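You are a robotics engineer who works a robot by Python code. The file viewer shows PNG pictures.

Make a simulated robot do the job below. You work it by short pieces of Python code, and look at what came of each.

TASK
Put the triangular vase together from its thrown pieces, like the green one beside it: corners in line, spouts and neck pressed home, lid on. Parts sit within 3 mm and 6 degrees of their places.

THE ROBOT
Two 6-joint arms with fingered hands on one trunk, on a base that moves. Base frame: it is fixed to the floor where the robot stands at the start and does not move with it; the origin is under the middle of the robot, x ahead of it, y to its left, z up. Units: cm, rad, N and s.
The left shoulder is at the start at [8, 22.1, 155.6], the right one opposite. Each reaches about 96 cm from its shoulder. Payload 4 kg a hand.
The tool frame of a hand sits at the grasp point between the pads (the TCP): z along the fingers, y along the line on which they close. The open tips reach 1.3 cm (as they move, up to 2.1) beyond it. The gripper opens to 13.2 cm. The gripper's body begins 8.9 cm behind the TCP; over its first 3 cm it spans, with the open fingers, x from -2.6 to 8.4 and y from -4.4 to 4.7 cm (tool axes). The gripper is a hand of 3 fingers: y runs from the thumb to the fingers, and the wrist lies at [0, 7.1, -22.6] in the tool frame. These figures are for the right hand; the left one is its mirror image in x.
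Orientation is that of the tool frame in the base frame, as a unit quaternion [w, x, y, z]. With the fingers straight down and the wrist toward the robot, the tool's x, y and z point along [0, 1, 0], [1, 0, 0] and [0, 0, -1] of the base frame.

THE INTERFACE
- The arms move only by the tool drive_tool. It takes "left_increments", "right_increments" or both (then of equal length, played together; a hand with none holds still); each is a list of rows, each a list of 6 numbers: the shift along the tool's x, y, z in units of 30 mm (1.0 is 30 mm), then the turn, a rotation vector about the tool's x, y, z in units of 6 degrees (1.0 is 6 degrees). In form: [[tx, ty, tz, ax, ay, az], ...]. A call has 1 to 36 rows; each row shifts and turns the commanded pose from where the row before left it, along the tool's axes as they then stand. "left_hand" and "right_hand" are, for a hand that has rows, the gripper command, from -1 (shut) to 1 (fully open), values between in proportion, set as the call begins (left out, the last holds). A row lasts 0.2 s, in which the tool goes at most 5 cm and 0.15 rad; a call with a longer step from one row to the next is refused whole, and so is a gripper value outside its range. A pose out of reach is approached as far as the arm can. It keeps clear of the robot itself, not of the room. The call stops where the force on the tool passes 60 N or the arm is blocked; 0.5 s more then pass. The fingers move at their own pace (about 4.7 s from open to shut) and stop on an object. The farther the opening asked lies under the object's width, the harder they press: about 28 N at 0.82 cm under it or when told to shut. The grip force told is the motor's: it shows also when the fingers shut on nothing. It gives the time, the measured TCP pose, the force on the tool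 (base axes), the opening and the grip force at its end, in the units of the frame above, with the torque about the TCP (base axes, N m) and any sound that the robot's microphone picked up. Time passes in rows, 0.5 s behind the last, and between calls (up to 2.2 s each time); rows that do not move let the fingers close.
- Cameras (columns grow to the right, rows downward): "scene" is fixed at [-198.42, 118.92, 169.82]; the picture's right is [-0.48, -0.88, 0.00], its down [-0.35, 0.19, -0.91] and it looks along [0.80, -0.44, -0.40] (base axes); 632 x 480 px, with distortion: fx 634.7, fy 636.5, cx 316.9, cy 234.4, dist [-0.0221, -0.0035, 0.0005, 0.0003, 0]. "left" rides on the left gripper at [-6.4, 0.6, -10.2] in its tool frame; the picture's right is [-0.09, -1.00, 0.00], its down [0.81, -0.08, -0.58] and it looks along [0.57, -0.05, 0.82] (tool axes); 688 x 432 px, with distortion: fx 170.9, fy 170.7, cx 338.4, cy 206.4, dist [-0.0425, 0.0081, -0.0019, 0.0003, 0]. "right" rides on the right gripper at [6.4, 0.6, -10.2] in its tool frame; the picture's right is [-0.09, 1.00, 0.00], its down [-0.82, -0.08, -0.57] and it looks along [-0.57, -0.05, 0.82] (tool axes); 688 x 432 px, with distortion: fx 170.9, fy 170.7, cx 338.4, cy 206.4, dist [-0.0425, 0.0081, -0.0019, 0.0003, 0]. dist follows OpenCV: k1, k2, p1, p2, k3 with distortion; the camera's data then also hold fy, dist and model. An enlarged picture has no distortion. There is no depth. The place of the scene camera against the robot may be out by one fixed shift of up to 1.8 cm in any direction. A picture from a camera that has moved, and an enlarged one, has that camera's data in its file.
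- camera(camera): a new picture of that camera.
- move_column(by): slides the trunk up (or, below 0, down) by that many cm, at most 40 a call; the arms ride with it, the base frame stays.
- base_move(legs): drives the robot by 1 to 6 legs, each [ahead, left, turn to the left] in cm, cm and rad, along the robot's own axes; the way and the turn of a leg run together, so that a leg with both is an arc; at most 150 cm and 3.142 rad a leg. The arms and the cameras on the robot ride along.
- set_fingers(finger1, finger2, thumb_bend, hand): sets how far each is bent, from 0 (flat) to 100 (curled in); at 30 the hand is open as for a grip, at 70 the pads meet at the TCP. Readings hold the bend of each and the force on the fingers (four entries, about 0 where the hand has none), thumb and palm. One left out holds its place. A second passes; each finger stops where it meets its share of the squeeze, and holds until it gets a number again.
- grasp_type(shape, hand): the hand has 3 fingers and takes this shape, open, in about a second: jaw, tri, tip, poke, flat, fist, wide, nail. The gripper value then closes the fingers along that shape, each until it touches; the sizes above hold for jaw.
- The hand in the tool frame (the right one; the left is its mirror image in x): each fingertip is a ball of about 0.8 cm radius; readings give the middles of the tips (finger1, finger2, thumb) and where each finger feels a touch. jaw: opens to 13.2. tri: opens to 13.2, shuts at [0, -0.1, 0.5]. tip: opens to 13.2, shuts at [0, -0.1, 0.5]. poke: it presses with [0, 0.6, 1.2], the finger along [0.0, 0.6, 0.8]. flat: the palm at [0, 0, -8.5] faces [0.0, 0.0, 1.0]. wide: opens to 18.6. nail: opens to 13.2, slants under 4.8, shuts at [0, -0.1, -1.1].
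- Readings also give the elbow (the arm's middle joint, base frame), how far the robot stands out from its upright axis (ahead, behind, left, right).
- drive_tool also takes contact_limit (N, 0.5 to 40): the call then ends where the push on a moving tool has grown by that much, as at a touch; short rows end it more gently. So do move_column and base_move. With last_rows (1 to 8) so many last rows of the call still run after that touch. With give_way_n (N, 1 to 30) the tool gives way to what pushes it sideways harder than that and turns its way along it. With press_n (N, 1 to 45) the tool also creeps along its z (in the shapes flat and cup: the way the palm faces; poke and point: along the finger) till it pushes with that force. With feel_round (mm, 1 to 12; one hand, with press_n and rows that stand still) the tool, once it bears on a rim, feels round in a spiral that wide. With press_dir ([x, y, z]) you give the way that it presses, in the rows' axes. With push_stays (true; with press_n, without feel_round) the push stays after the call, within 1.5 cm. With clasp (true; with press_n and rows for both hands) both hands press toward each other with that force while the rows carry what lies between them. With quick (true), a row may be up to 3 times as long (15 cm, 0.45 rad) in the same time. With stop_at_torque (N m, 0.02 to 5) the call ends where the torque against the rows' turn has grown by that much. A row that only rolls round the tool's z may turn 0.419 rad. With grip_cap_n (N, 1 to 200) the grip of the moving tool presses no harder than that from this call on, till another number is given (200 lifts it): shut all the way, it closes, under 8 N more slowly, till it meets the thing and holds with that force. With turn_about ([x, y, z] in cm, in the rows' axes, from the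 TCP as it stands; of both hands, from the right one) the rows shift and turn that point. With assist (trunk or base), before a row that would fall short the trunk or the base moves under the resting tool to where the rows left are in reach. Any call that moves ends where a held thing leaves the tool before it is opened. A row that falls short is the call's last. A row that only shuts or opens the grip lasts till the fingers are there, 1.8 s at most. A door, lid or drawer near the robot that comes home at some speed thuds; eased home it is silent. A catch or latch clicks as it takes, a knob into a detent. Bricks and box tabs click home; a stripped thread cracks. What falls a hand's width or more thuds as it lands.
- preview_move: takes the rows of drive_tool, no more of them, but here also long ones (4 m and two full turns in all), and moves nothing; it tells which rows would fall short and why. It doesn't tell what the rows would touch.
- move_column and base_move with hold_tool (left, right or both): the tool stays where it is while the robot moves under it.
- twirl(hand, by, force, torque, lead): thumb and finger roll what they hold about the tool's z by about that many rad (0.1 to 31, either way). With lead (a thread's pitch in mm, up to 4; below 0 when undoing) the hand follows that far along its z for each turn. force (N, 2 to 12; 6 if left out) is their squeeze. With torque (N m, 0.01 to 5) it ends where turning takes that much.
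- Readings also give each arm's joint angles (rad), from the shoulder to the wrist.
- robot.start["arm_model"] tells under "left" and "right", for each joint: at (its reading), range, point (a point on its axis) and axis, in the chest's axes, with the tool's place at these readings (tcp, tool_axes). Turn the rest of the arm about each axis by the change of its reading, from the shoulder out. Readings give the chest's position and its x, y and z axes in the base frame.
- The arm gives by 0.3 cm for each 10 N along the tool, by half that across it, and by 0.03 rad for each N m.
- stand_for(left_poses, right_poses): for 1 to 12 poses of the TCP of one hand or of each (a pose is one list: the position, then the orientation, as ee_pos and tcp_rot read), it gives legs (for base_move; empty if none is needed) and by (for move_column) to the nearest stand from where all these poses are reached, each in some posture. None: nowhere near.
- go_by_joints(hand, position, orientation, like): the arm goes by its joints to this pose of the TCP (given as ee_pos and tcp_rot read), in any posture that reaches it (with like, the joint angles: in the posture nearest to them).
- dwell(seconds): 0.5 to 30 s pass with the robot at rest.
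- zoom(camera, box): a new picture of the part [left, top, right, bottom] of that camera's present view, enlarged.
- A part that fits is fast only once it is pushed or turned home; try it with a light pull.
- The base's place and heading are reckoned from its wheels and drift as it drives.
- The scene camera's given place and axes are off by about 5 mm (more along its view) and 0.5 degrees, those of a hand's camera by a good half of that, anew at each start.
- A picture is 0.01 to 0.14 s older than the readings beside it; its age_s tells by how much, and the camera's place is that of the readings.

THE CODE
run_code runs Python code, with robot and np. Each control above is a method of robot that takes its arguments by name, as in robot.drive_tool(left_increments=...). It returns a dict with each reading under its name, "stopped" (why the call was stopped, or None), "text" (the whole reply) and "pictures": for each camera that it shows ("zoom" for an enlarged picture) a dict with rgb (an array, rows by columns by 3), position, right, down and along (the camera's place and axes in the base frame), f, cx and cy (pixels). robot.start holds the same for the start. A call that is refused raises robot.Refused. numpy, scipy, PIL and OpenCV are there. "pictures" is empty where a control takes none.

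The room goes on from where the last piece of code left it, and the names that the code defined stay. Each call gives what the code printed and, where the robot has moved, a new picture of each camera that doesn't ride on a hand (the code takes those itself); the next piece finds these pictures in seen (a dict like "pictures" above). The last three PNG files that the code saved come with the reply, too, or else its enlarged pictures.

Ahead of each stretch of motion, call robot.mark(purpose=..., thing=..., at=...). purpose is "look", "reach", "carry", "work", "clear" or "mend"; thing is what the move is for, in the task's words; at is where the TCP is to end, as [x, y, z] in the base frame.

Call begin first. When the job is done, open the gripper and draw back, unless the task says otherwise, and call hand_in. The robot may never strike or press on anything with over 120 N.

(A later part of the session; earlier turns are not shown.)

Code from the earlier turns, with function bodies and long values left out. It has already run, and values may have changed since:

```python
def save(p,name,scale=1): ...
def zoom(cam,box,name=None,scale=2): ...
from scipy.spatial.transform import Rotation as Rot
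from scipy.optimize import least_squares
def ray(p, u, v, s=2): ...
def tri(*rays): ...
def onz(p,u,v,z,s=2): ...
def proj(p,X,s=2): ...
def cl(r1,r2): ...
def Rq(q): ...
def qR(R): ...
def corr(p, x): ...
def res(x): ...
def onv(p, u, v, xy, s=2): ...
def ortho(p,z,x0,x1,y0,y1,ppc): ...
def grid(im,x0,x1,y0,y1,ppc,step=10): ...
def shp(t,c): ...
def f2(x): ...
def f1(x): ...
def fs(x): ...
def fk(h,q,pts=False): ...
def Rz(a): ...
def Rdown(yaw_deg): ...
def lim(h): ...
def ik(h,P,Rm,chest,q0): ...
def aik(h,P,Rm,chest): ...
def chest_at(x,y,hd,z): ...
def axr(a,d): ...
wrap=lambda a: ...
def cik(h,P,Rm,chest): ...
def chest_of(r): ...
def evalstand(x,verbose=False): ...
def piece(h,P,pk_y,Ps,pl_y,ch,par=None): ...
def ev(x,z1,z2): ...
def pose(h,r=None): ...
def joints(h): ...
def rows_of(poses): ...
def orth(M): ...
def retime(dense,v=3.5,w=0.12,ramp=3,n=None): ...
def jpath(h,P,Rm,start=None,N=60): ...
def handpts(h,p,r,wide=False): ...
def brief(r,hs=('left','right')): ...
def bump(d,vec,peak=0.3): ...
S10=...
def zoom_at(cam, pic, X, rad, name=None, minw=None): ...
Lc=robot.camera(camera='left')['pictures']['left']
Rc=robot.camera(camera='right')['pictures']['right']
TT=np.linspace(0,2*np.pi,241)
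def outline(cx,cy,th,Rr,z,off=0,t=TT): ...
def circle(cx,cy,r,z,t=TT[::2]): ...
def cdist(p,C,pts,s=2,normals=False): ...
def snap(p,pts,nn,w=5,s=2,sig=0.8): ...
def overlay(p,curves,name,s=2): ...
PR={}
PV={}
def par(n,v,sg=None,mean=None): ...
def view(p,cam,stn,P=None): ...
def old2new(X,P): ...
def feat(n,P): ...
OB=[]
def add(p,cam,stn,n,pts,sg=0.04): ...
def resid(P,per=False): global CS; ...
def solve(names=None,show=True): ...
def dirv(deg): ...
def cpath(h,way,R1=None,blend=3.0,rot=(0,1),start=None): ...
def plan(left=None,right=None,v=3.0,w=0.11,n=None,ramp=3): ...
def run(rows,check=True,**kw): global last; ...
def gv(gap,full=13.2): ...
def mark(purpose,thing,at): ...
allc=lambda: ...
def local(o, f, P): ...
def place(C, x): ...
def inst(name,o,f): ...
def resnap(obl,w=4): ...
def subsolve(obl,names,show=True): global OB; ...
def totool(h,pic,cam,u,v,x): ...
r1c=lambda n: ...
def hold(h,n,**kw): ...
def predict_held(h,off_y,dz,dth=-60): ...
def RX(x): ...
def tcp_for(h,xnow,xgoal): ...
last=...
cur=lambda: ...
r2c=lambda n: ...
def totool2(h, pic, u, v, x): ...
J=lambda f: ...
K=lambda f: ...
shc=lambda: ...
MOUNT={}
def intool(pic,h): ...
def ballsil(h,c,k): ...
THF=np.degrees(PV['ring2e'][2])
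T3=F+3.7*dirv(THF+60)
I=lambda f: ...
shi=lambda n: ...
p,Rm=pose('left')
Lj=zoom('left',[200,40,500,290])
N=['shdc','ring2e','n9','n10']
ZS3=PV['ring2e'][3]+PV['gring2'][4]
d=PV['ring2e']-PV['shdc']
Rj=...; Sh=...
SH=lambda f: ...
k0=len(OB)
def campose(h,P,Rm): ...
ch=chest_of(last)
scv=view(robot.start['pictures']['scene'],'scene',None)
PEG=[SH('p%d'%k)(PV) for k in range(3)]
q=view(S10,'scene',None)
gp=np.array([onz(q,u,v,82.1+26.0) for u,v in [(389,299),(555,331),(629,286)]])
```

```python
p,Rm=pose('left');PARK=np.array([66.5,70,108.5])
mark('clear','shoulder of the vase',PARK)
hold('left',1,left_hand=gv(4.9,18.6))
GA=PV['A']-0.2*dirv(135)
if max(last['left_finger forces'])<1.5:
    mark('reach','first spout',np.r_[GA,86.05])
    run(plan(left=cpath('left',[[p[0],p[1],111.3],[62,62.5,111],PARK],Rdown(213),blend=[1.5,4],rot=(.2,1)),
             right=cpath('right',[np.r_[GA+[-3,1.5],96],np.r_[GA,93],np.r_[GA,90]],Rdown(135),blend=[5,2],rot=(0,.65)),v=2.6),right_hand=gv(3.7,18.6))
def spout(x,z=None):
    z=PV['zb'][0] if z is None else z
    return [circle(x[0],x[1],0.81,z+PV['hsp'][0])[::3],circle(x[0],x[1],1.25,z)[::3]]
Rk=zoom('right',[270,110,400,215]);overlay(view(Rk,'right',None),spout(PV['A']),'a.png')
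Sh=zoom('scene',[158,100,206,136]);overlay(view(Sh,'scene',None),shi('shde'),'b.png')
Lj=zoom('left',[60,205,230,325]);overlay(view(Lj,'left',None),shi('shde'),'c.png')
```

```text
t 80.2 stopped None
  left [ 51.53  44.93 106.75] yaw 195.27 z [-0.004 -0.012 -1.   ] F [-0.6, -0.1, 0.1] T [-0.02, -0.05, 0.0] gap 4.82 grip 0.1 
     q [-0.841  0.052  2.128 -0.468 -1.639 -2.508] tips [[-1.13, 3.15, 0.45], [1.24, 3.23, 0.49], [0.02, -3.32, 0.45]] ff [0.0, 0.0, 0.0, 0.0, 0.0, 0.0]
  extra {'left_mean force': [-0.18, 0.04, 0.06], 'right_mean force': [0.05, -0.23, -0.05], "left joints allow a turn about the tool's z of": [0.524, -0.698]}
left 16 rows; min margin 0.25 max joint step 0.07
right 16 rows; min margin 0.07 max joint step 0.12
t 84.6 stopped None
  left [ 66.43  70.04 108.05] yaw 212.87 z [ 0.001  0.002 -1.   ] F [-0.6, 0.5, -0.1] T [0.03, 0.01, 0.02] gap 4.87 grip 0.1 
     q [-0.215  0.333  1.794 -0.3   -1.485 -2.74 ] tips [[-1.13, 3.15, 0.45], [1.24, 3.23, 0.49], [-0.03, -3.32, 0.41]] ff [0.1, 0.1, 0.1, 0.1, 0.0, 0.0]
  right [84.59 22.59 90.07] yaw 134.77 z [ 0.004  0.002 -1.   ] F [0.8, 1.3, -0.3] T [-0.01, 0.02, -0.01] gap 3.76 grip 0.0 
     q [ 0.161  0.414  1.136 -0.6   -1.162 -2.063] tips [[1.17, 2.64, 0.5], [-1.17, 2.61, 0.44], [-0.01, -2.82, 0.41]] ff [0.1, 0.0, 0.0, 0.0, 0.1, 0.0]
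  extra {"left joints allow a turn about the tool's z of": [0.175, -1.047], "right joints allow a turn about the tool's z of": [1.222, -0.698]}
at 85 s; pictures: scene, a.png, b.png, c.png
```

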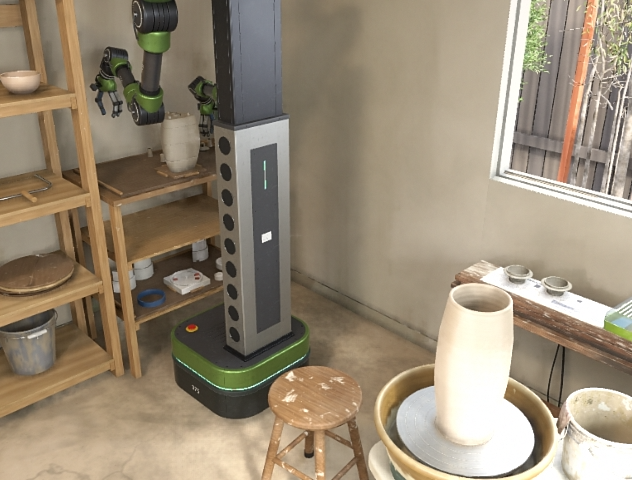

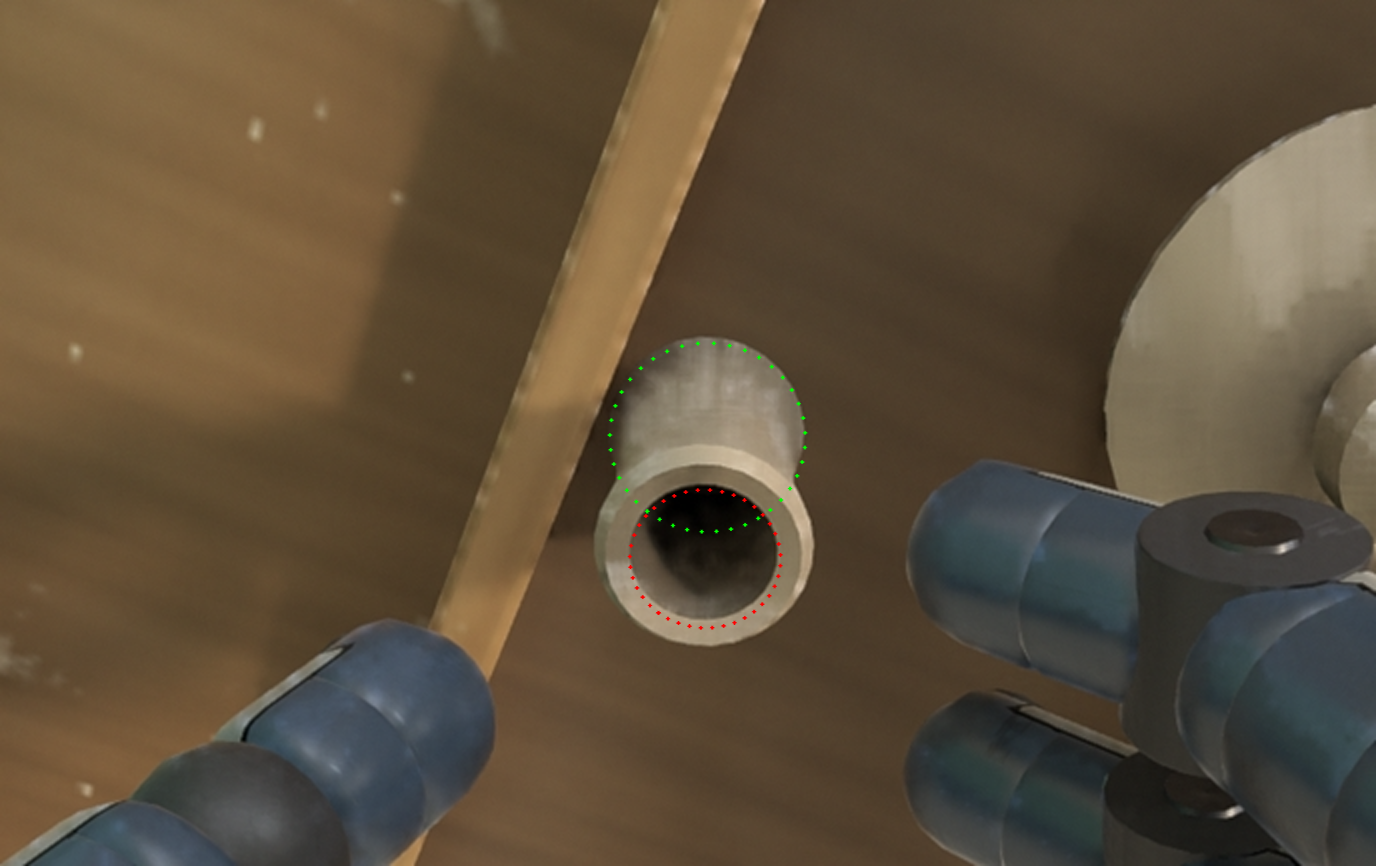

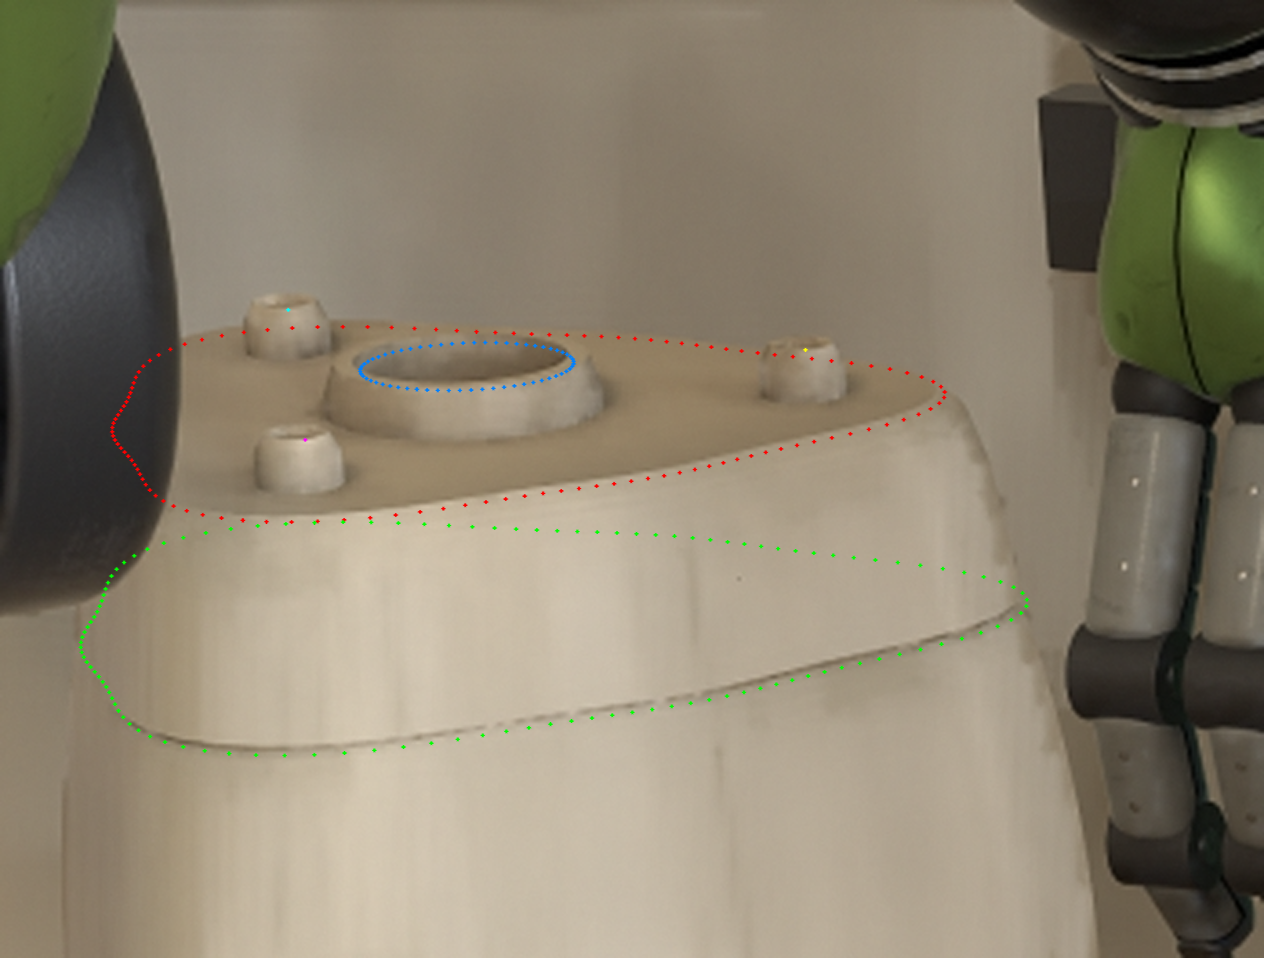

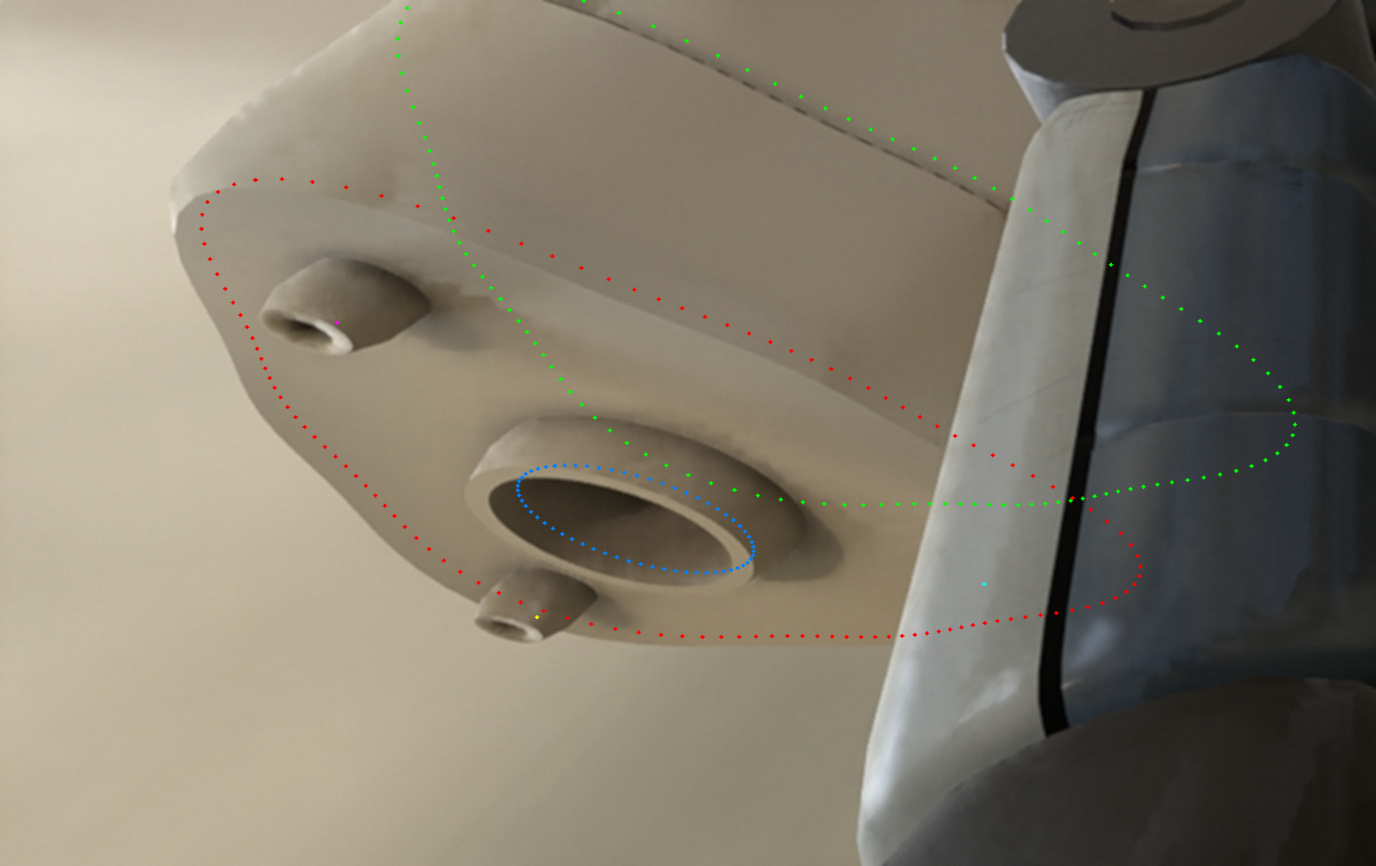

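```python
par('n11',np.zeros(6),[.006]*3+[.15]*3)
for f,uv in (('p0',(301,432)),('p1',(804,344)),('p2',(286,301)),('c',(463,360))): add(Sh,'scene',None,SH(f),uv,.03)
add(Sh,'scene',None,SH('top'),[(360,320),(620,333),(720,342),(880,362),(943,390),(880,422),(760,448),(620,475),(480,496),(330,514),(200,340)]);add(Sh,'scene',None,SH('bot'),[(140,731),(260,748),(400,739),(560,716),(700,696),(860,658),(980,626)])
for f,uv in (('p0',(306,331)),('p1',(509,628))): add(Lj,'left','n11',SH(f),uv)
add(Lj,'left','n11',SH('cin'),[(489,498),(520,479),(580,481),(650,499),(705,528),(732,565),(700,585),(640,582),(570,562),(515,532)]);add(Lj,'left','n11',SH('top'),[(176,240),(210,315),(250,400),(330,480),(410,566),(600,640),(750,646),(870,645),(250,188),(480,249),(700,332),(900,420)])
add(Lj,'left','n11',SH('bot'),[(600,19),(700,61),(800,111),(900,156),(990,202)])
OBsh=OB[k0:];subsolve(OBsh,['shde','n11'],False);resnap(OBsh);subsolve(OBsh,['shde','n11']);PEG=[SH('p%d'%k)(PV) for k in range(3)];print(PEG)
ZD=PV['shde'][3]+PV['gshd'][1];print('deck',ZD)
a=onz(view(Rk,'right',None),704,552,PV['zb'][0]+PV['hsp'][0]);print(a,PV['A'])
GA=a[:2]-0.2*dirv(135)
run(plan(right=cpath('right',[np.r_[GA,88.5],np.r_[GA,86.05]],Rdown(135),rot=(0,.3),blend=.5),n=6,ramp=2),contact_limit=6)
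if last['stopped'] is None and max(last['right_finger forces'])<1:
    hold('right',3,right_hand=-1.0)
Rk=zoom('right',[270,130,400,235]);overlay(view(Rk,'right',None),spout(a),'a.png');Sh=zoom('scene',[190,122,220,152],'b.png')
```

```text
shde [54.8861, 45.9755, 2.3583, 103.5724, 0.0007, -0.0008] +- [0.02  0.016 0.003 0.008 0.001 0.001]
n11 [0.0035, -0.0007, -0.0014, 0.088, -0.1312, -0.0345] +- [0.003 0.003 0.003 0.087 0.092 0.088]
rms [0.053, 0.06, 0.04, 0.026, 0.028, 0.01, 0.01, 0.044, 0.033, 0.024, 0.022, 0.028, 0.046, 0.007]
[array([ 51.207,  49.633, 107.697]), array([ 53.551,  40.96 , 107.693]), array([ 59.89 ,  47.326, 107.702])]
deck 106.92888860088703
[84.408 22.482 86.869] [84.48  22.552]
right 6 rows; min margin 0.60 max joint step 0.04
t 86.8 stopped None
  right [84.38 22.21 86.03] yaw 135.18 z [-0.007  0.001 -1.   ] F [0.0, -0.2, -0.2] T [0.02, 0.0, -0.02] gap 3.76 grip 0.2 
     q [ 0.168  0.438  0.981 -0.632 -1.051 -1.995] tips [[1.17, 2.64, 0.5], [-1.17, 2.61, 0.44], [-0.01, -2.82, 0.41]] ff [0.1, 0.1, 0.0, 0.0, 0.0, 0.1]
  extra {"right joints allow a turn about the tool's z of": [0.873, -0.698]}
t 89.2 stopped None
  right [84.41 22.24 86.03] yaw 135.18 z [-0.005  0.002 -1.   ] F [0.2, 0.1, -0.1] T [-0.04, -0.01, 0.0] gap 1.39 grip 19.5 
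     q [ 0.168  0.438  0.979 -0.632 -1.051 -1.993] tips [[1.16, 0.59, 0.23], [-1.17, 1.58, 0.48], [0.05, -1.31, 0.25]] ff [7.1, 13.2, 0.0, 0.1, 16.0, 0.1]
  extra {'left_mean force': [0.08, 0.01, 0.02], 'right_mean force': [0.07, -0.03, 0.26], 'right_touch': [[0.61, 0.42, 0.4], [-1.02, 1.08, 0.47], [-0.2, -0.91, 0.26]], "right joints allow a turn about the tool's z of": [0.873, -0.698]}
at 89 s; pictures: scene, a.png, b.png
```

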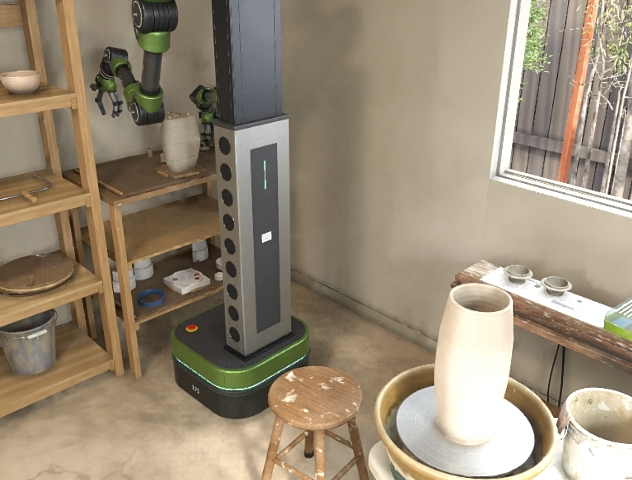

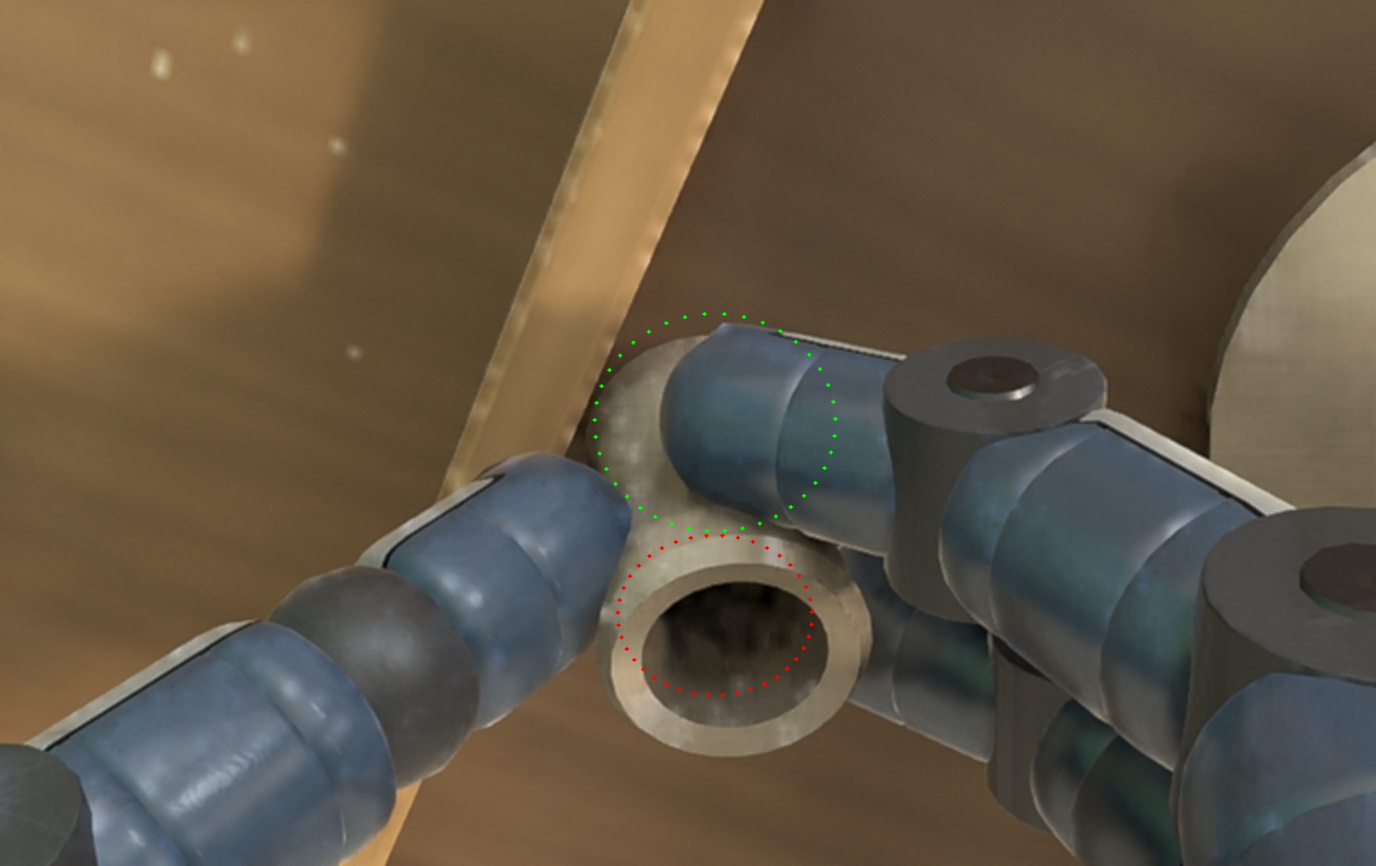

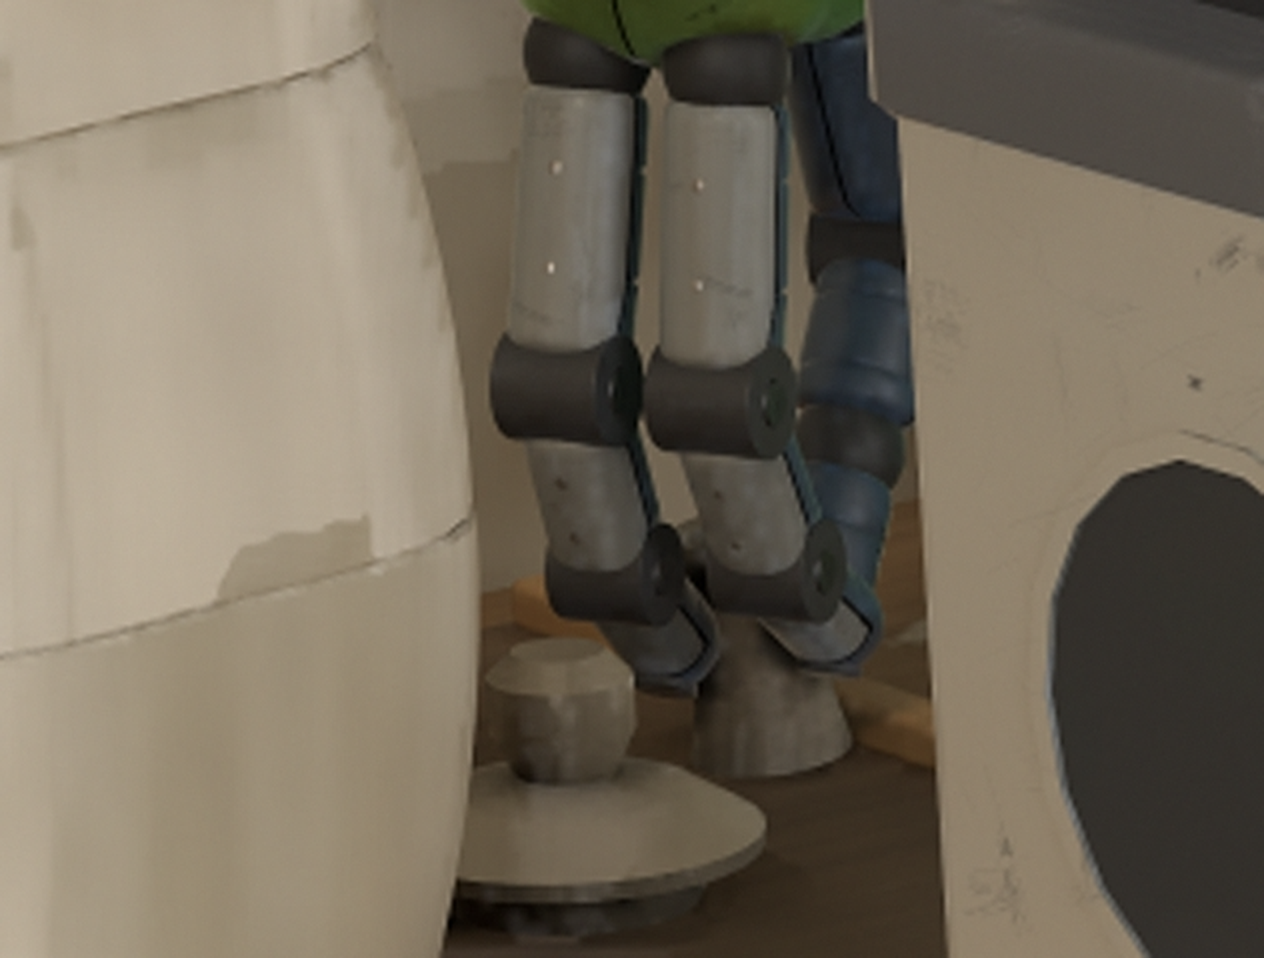

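```python
mark('mend','first spout',np.r_[GA,86.05])
hold('right',1,right_hand=gv(2.9,18.6))
Rk=zoom('right',[270,130,400,235]);overlay(view(Rk,'right',None),spout(a),'a.png')
print(last['right_bend'])
```

```text
t 90.3 stopped None
  right [84.41 22.24 86.03] yaw 135.18 z [-0.005  0.002 -1.   ] F [0.4, -0.6, 0.4] T [0.02, 0.01, 0.0] gap 2.96 grip 0.0 
     q [ 0.168  0.438  0.979 -0.632 -1.051 -1.993] tips [[1.21, 2.21, 0.57], [-1.17, 2.35, 0.63], [0.01, -2.32, 0.46]] ff [0.0, 0.0, 0.0, 0.0, 0.0, 0.0]
  extra {'left_mean force': [0.07, -0.08, -0.15], 'right_mean force': [0.26, -0.09, -0.2], "right joints allow a turn about the tool's z of": [0.873, -0.698]}
[62.0, 61.0, 61.0]
at 90 s; pictures: scene, a.png
```

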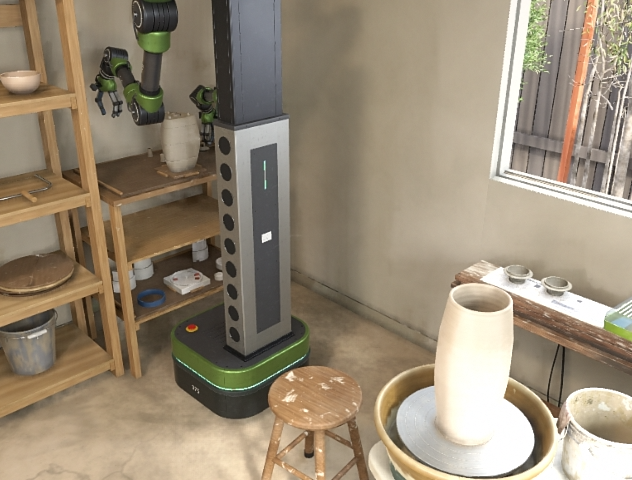

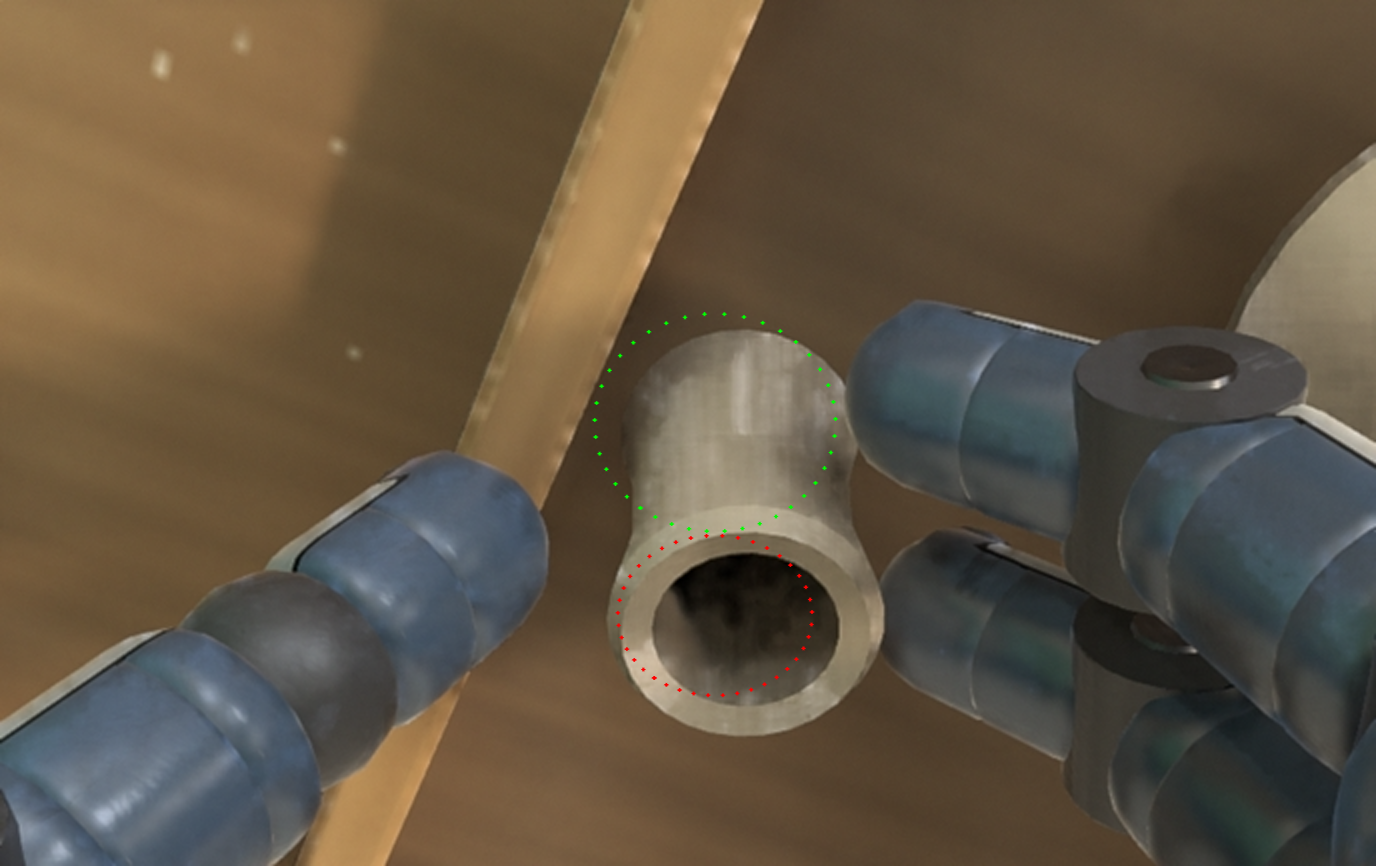

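```python
def tview(pic,h): return view(intool(pic,h),h,None)
def circ3(c,ax,r,t=TT[::2]):
    ax=ax/np.linalg.norm(ax);u=np.cross(ax,[0,1,0]);u/=np.linalg.norm(u);v=np.cross(ax,u)
    return c+r*(np.outer(np.cos(t),u)+np.outer(np.sin(t),v))
HS=PV['hsp'][0]
q=tview(Rk,'right');bore=np.array([(746,553),(690,570),(655,610),(660,660),(700,694),(750,704),(805,685),(838,640),(828,592),(790,561)],float);base=np.array([(745,329),(690,339),(650,365),(790,340),(830,368)],float)
p,Rm=pose('right');zt=p[2]-PV['zb'][0];up=Rm.T@[0,0,1]
def f(x):
    c=np.array([x[0],x[1],zt]);return np.r_[cdist(q,circ3(c+HS*up,up,x[2]),bore),cdist(q,circ3(c,up,x[3]),base)]
s=least_squares(f,[0,0,.8,1.25])
bore=snap(Rk,bore,cdist(q,circ3(np.r_[s.x[:2],zt]+HS*up,up,s.x[2]),bore,normals=True))[0];s=least_squares(f,s.x);print(s.x,s.fun,zt)
RB_,RBASE=s.x[2:]
c=np.r_[s.x[:2],zt]+2.2*up;print(c)
def tilted(yaw,deg): return Rdown(yaw)@Rot.from_rotvec([-np.radians(deg),0,0]).as_matrix()
print('finger side up:',tilted(135,2)[2,1])
d=Rm@[c[0],c[1]-0.1,0];d[2]=0
run(plan(right=cpath('right',[p+d],tilted(135,2)),n=2,ramp=0))
Rk=zoom('right',[270,130,400,235]);q=tview(Rk,'right');p,Rm=pose('right');up=Rm.T@[0,0,1];c0=np.array([0,.1,.45])
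overlay(q,[circ3(c0+(HS-2.2)*up,up,RB_)[::3],circ3(c0-2.2*up,up,RBASE)[::3]],'a.png')
```

```text
[-0.223  0.372  0.784  1.231] [-0.001 -0.002 -0.    -0.003 -0.001  0.002 -0.002  0.003  0.003  0.001  0.003  0.     0.007 -0.006 -0.004] 2.6458909835435094
[-0.219  0.384  0.446]
finger side up: 0.03489949670250097
right 2 rows; min margin 0.59 max joint step 0.02
t 91.1 stopped None
  right [84.38 22.66 85.94] yaw 134.77 z [-0.022  0.021 -1.   ] F [-0.1, -0.4, -0.2] T [0.0, 0.01, 0.01] gap 2.96 grip 0.0 
     q [ 0.169  0.452  0.962 -0.607 -1.063 -1.997] tips [[1.21, 2.21, 0.57], [-1.17, 2.35, 0.63], [0.01, -2.32, 0.46]] ff [0.0, 0.1, 0.0, 0.1, 0.0, 0.0]
  extra {"right joints allow a turn about the tool's z of": [0.873, -0.698]}
at 91 s; pictures: scene, a.png
```

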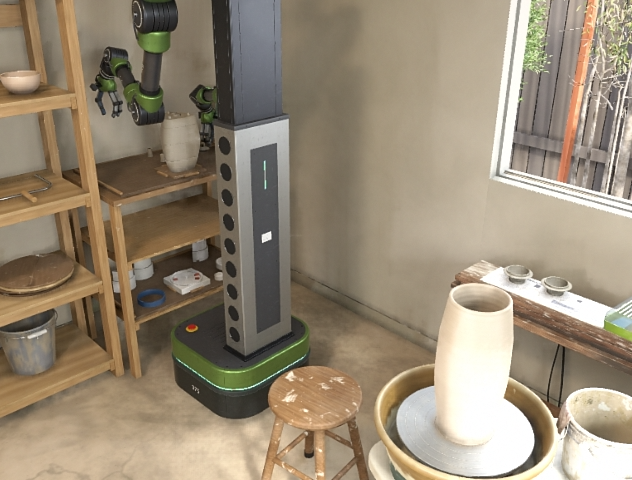

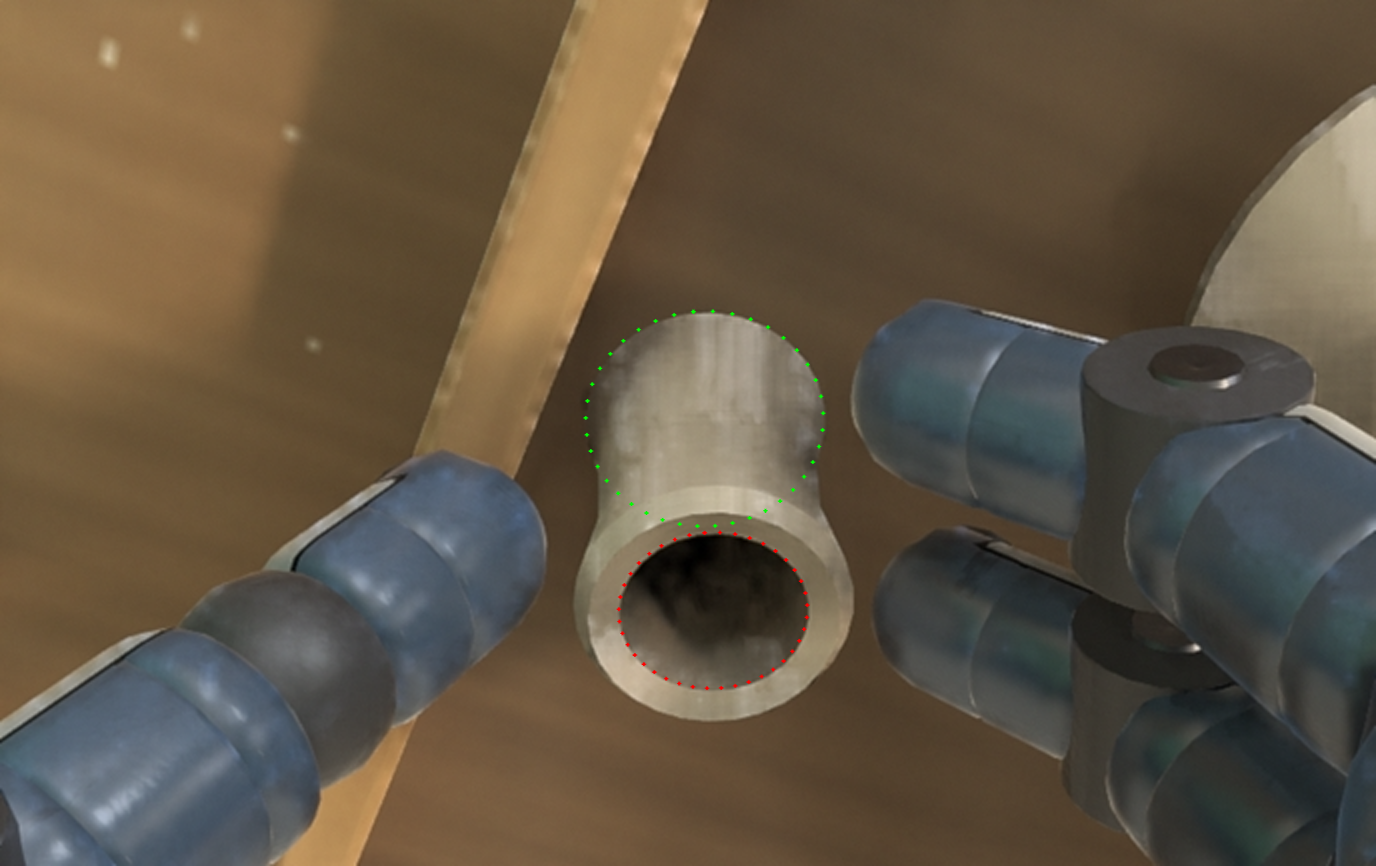

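```python
last=robot.set_fingers(finger1=66,finger2=66,thumb_bend=74,hand='right');brief(last,['right']);print(last['right_bend'])
Rk=zoom('right',[270,130,400,235]);q=tview(Rk,'right')
overlay(q,[circ3(c0+(HS-2.2)*up,up,RB_)[::3],circ3(c0-2.2*up,up,RBASE)[::3]],'a.png');Sh=zoom('scene',[190,122,220,152],'b.png')
```

```text
t 92.2 stopped None
  right [84.4  22.66 85.99] yaw 134.77 z [-0.022  0.021 -1.   ] F [0.2, -1.1, 0.8] T [-0.02, -0.02, 0.02] gap 1.43 grip 18.3 
     q [ 0.169  0.452  0.963 -0.607 -1.063 -1.998] tips [[1.15, 1.77, 0.54], [-1.15, 1.9, 0.56], [0.05, -0.85, 0.45]] ff [9.0, 9.9, 0.0, 0.1, 18.5, 0.0]
  extra {'left_mean force': [-0.03, 0.15, -0.2], 'right_mean force': [0.37, -0.25, 0.6], 'right_touch': [[0.72, 1.44, 0.65], [-0.84, 1.41, 0.61], [0.04, -0.29, 0.55]]}
[64.0, 63.0, 70.0]
at 92 s; pictures: scene, a.png, b.png
```

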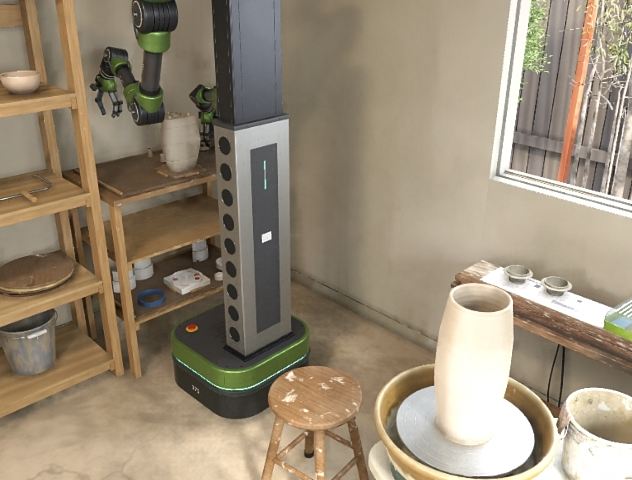

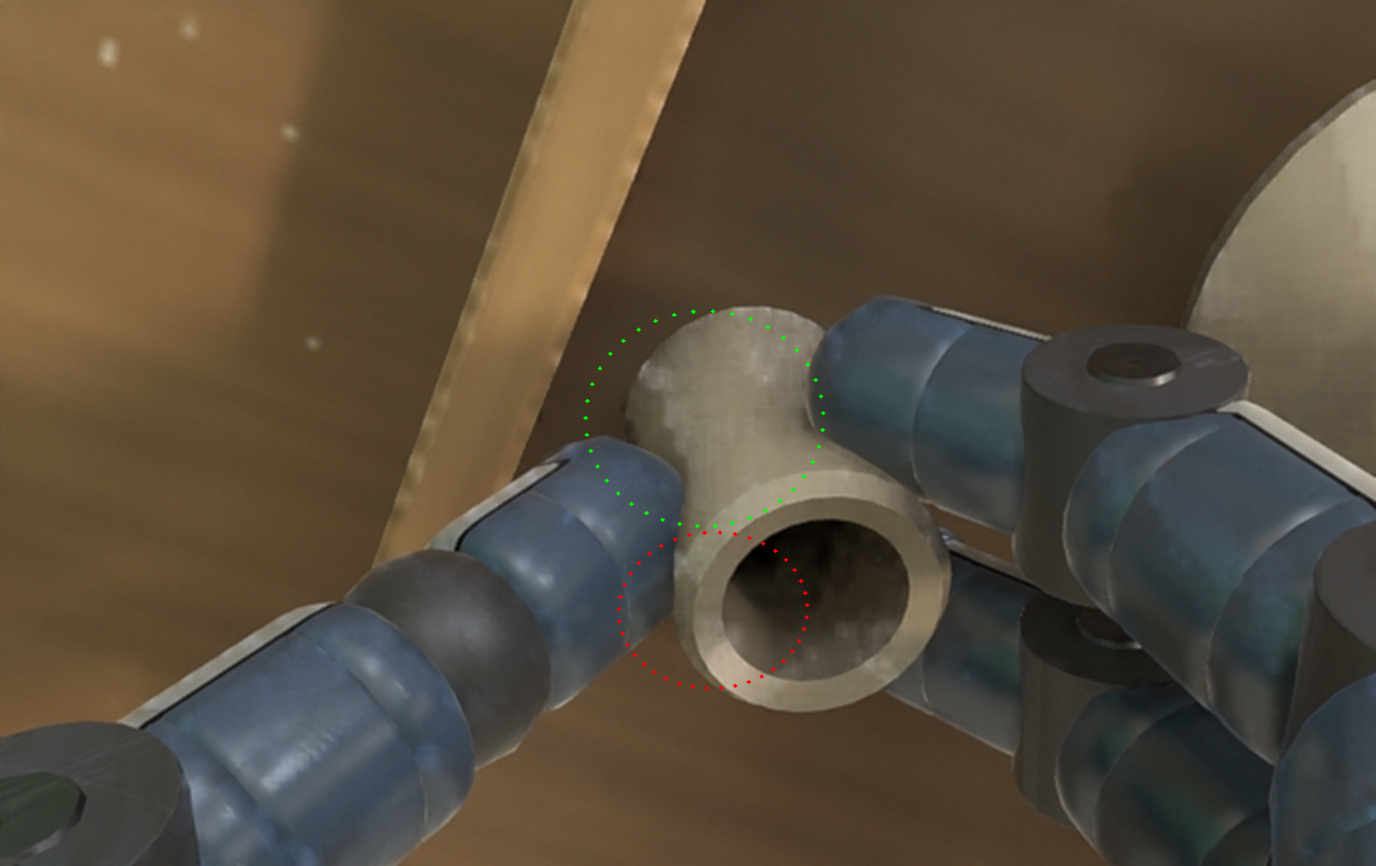

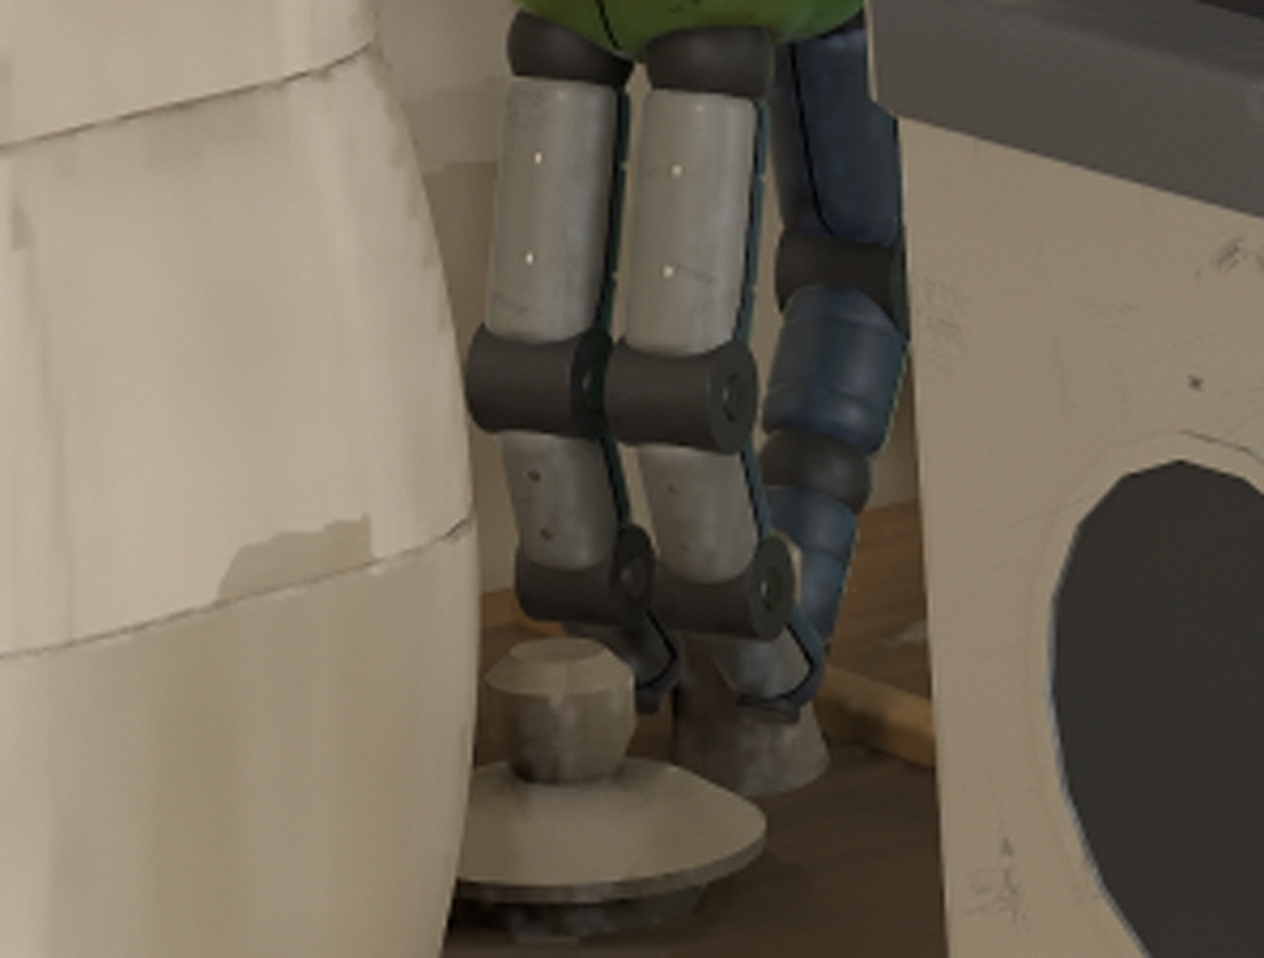

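```python
def spcurves(x,H=None,rb=None,rB=None):
    H=H or HS;ax=np.array([x[3],x[4],-1.]);ax/=np.linalg.norm(ax)
    return circ3(x[:3]+H*ax,ax,rb or RB_),circ3(x[:3],ax,rB or RBASE),ax
def fit_inhand(pic,bore,base,x0,zprior,**kw):
    q=tview(pic,'right');bore=np.array(bore,float);base=np.array(base,float)
    def f(x):
        a,b,_=spcurves(x,**kw);return np.r_[cdist(q,a,bore)/.005,cdist(q,b,base)/.01,(x[2]-zprior)/.08]
    s=least_squares(f,x0,loss='soft_l1')
    for _ in range(2):
        a,b,_=spcurves(s.x,**kw);bore=snap(pic,bore,cdist(q,a,bore,normals=True))[0];base=snap(pic,base,cdist(q,b,base,normals=True))[0];s=least_squares(f,s.x,loss='soft_l1')
    print('in hand',s.x,'tilt deg',np.degrees(s.x[3:]),'res',np.abs(s.fun).max());return s.x
boreA=[(830,520),(775,535),(735,570),(722,615),(745,662),(800,679),(860,661),(900,620),(908,570),(880,532)];baseA=[(750,307),(700,316),(660,343),(632,385),(790,312),(812,323)]
xin=fit_inhand(Rk,boreA,baseA,[0,.5,2.6,0,.15],2.55)
def tcp_place(xin,B,yaw):
    # TCP pose that stands the held part upright with its base centre at B
    ax=spcurves(xin)[2];R0=Rdown(yaw);a=R0@ax;r=np.cross(a,[0,0,1]);Rm=Rot.from_rotvec(r/np.linalg.norm(r)*np.arcsin(np.linalg.norm(r))).as_matrix()@R0
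    return np.array(B)-Rm@xin[:3],Rm
for k in (1,2):
    for yaw in (175,185,192): print(k,yaw,[round(float(cik('right',*tcp_place(xin,np.r_[PEG[k][:2],ZD+dz],yaw),chest_of(last))[1]),2) for dz in (0,2,3.5)])
overlay(q,[c[::3] for c in spcurves(xin)[:2]],'a.png')
```

```text
in hand [0.053 0.453 2.526 0.009 0.158] tilt deg [0.51  9.074] res 0.8762557579753302
1 175 [0.11, 0.05, 0.0]
1 185 [0.16, 0.09, 0.05]
1 192 [0.18, 0.12, 0.07]
2 175 [0.16, 0.11, 0.07]
2 185 [0.21, 0.16, 0.12]
2 192 [0.24, 0.19, 0.14]
at 92 s; pictures: a.png
```

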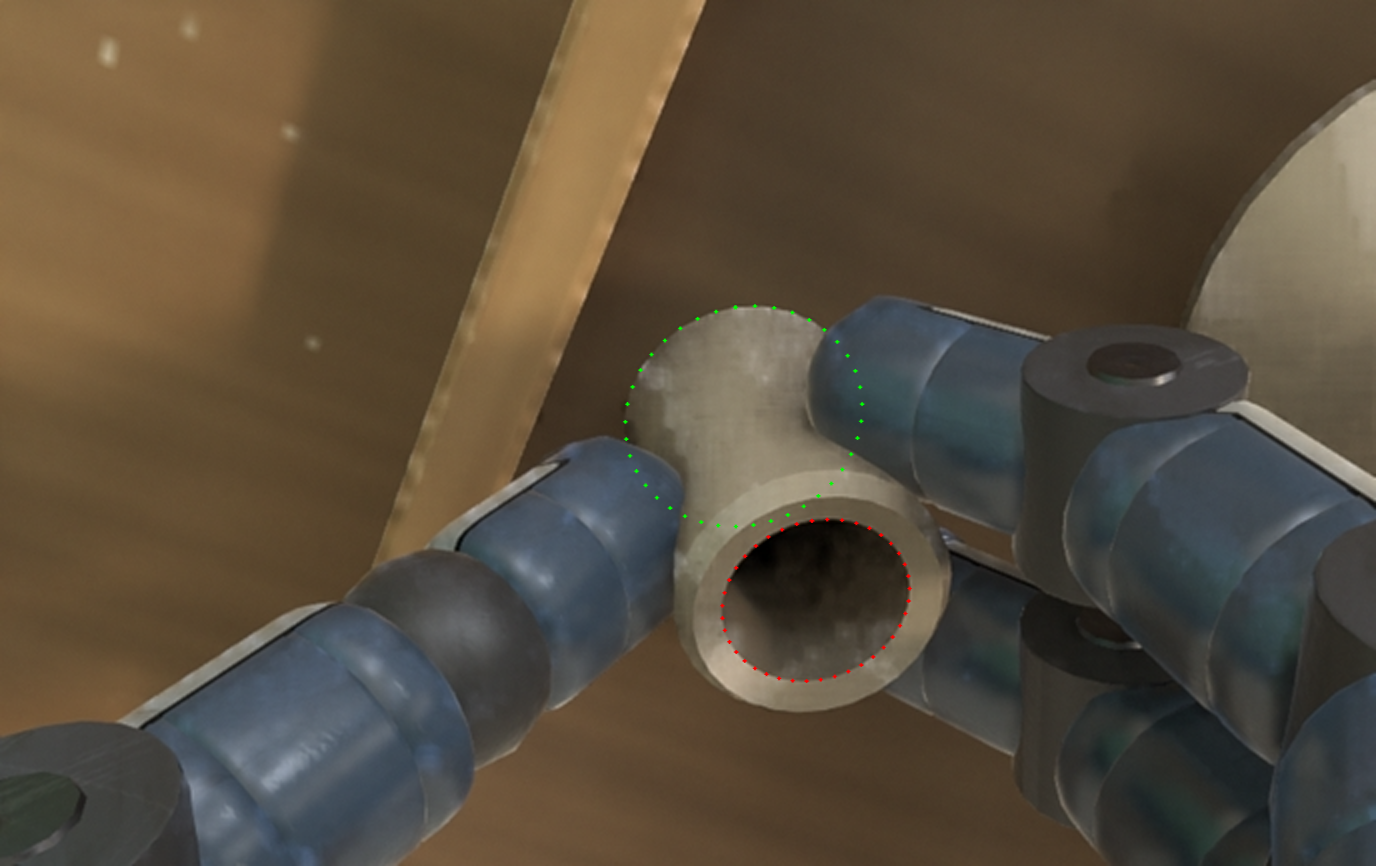

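```python
def carry(xin,B,yaw,thing,over=1.6,lift=6,rot=(.2,.92),clear=11,v=2.8):
    P_,R_=tcp_place(xin,B,yaw);p,Rm=pose('right');u=(p-P_)[:2];u/=np.linalg.norm(u)
    mark('carry',thing,P_)
    via=np.r_[P_[:2]+clear*u,P_[2]+over]
    return run(plan(right=cpath('right',[p+[0,0,lift],via,P_+[0,0,over],P_],R_,blend=[4,4,2],rot=rot),v=v,w=.09))
def look3(k,xin,**kw):
    global Rk,Sh,Lj
    p,Rm=pose('right');cs=[c@Rm.T+p for c in spcurves(xin,**kw)[:2]];X=PEG[k] if k<3 else SH('c')(PV)
    pg=[circle(X[0],X[1],.5 if k<3 else PV['rcol'][0],X[2])[::4],circle(X[0],X[1],.71 if k<3 else 2.24,ZD)[::4]]
    Rk=zoom('right',[280,125,410,230] if k<3 else [245,95,445,255]);overlay(view(Rk,'right',None),[c[::3] for c in cs]+pg,'a.png')
    u=proj(scv,X+[0,0,1.5],1)[0];Sh=zoom('scene',[u[0]-14,u[1]-10.5,u[0]+14,u[1]+10.5]);overlay(view(Sh,'scene',None),[c[::3] for c in cs]+pg,'b.png')
    Lj=zoom('left',[70,225,220,335]);overlay(view(Lj,'left','n11'),[c[::3] for c in cs]+pg,'c.png')
carry(xin,np.r_[PEG[2][:2],ZD+1.5],190,'first spout',clear=7);look3(2,xin)
```

```text
right 20 rows; min margin 0.16 max joint step 0.12
t 97.2 stopped None
  right [ 60.76  47.5  111.04] yaw 190.06 z [-0.157 -0.035 -0.987] F [0.2, -0.5, -0.3] T [0.03, 0.0, -0.01] gap 1.39 grip 18.9 
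     q [-0.429  0.237  2.065 -0.293 -1.827 -2.719] tips [[1.17, 1.68, 0.62], [-1.32, 1.81, 0.54], [-0.03, -0.99, 0.51]] ff [9.3, 9.8, 0.1, 0.0, 18.2, 0.0]
  extra {'right_touch': [[0.85, 1.29, 0.57], [-0.83, 1.44, 0.63], [0.01, -0.4, 0.48]], "right joints allow a turn about the tool's z of": [0.524, -0.349]}
at 97 s; pictures: scene, a.png, b.png, c.png
```

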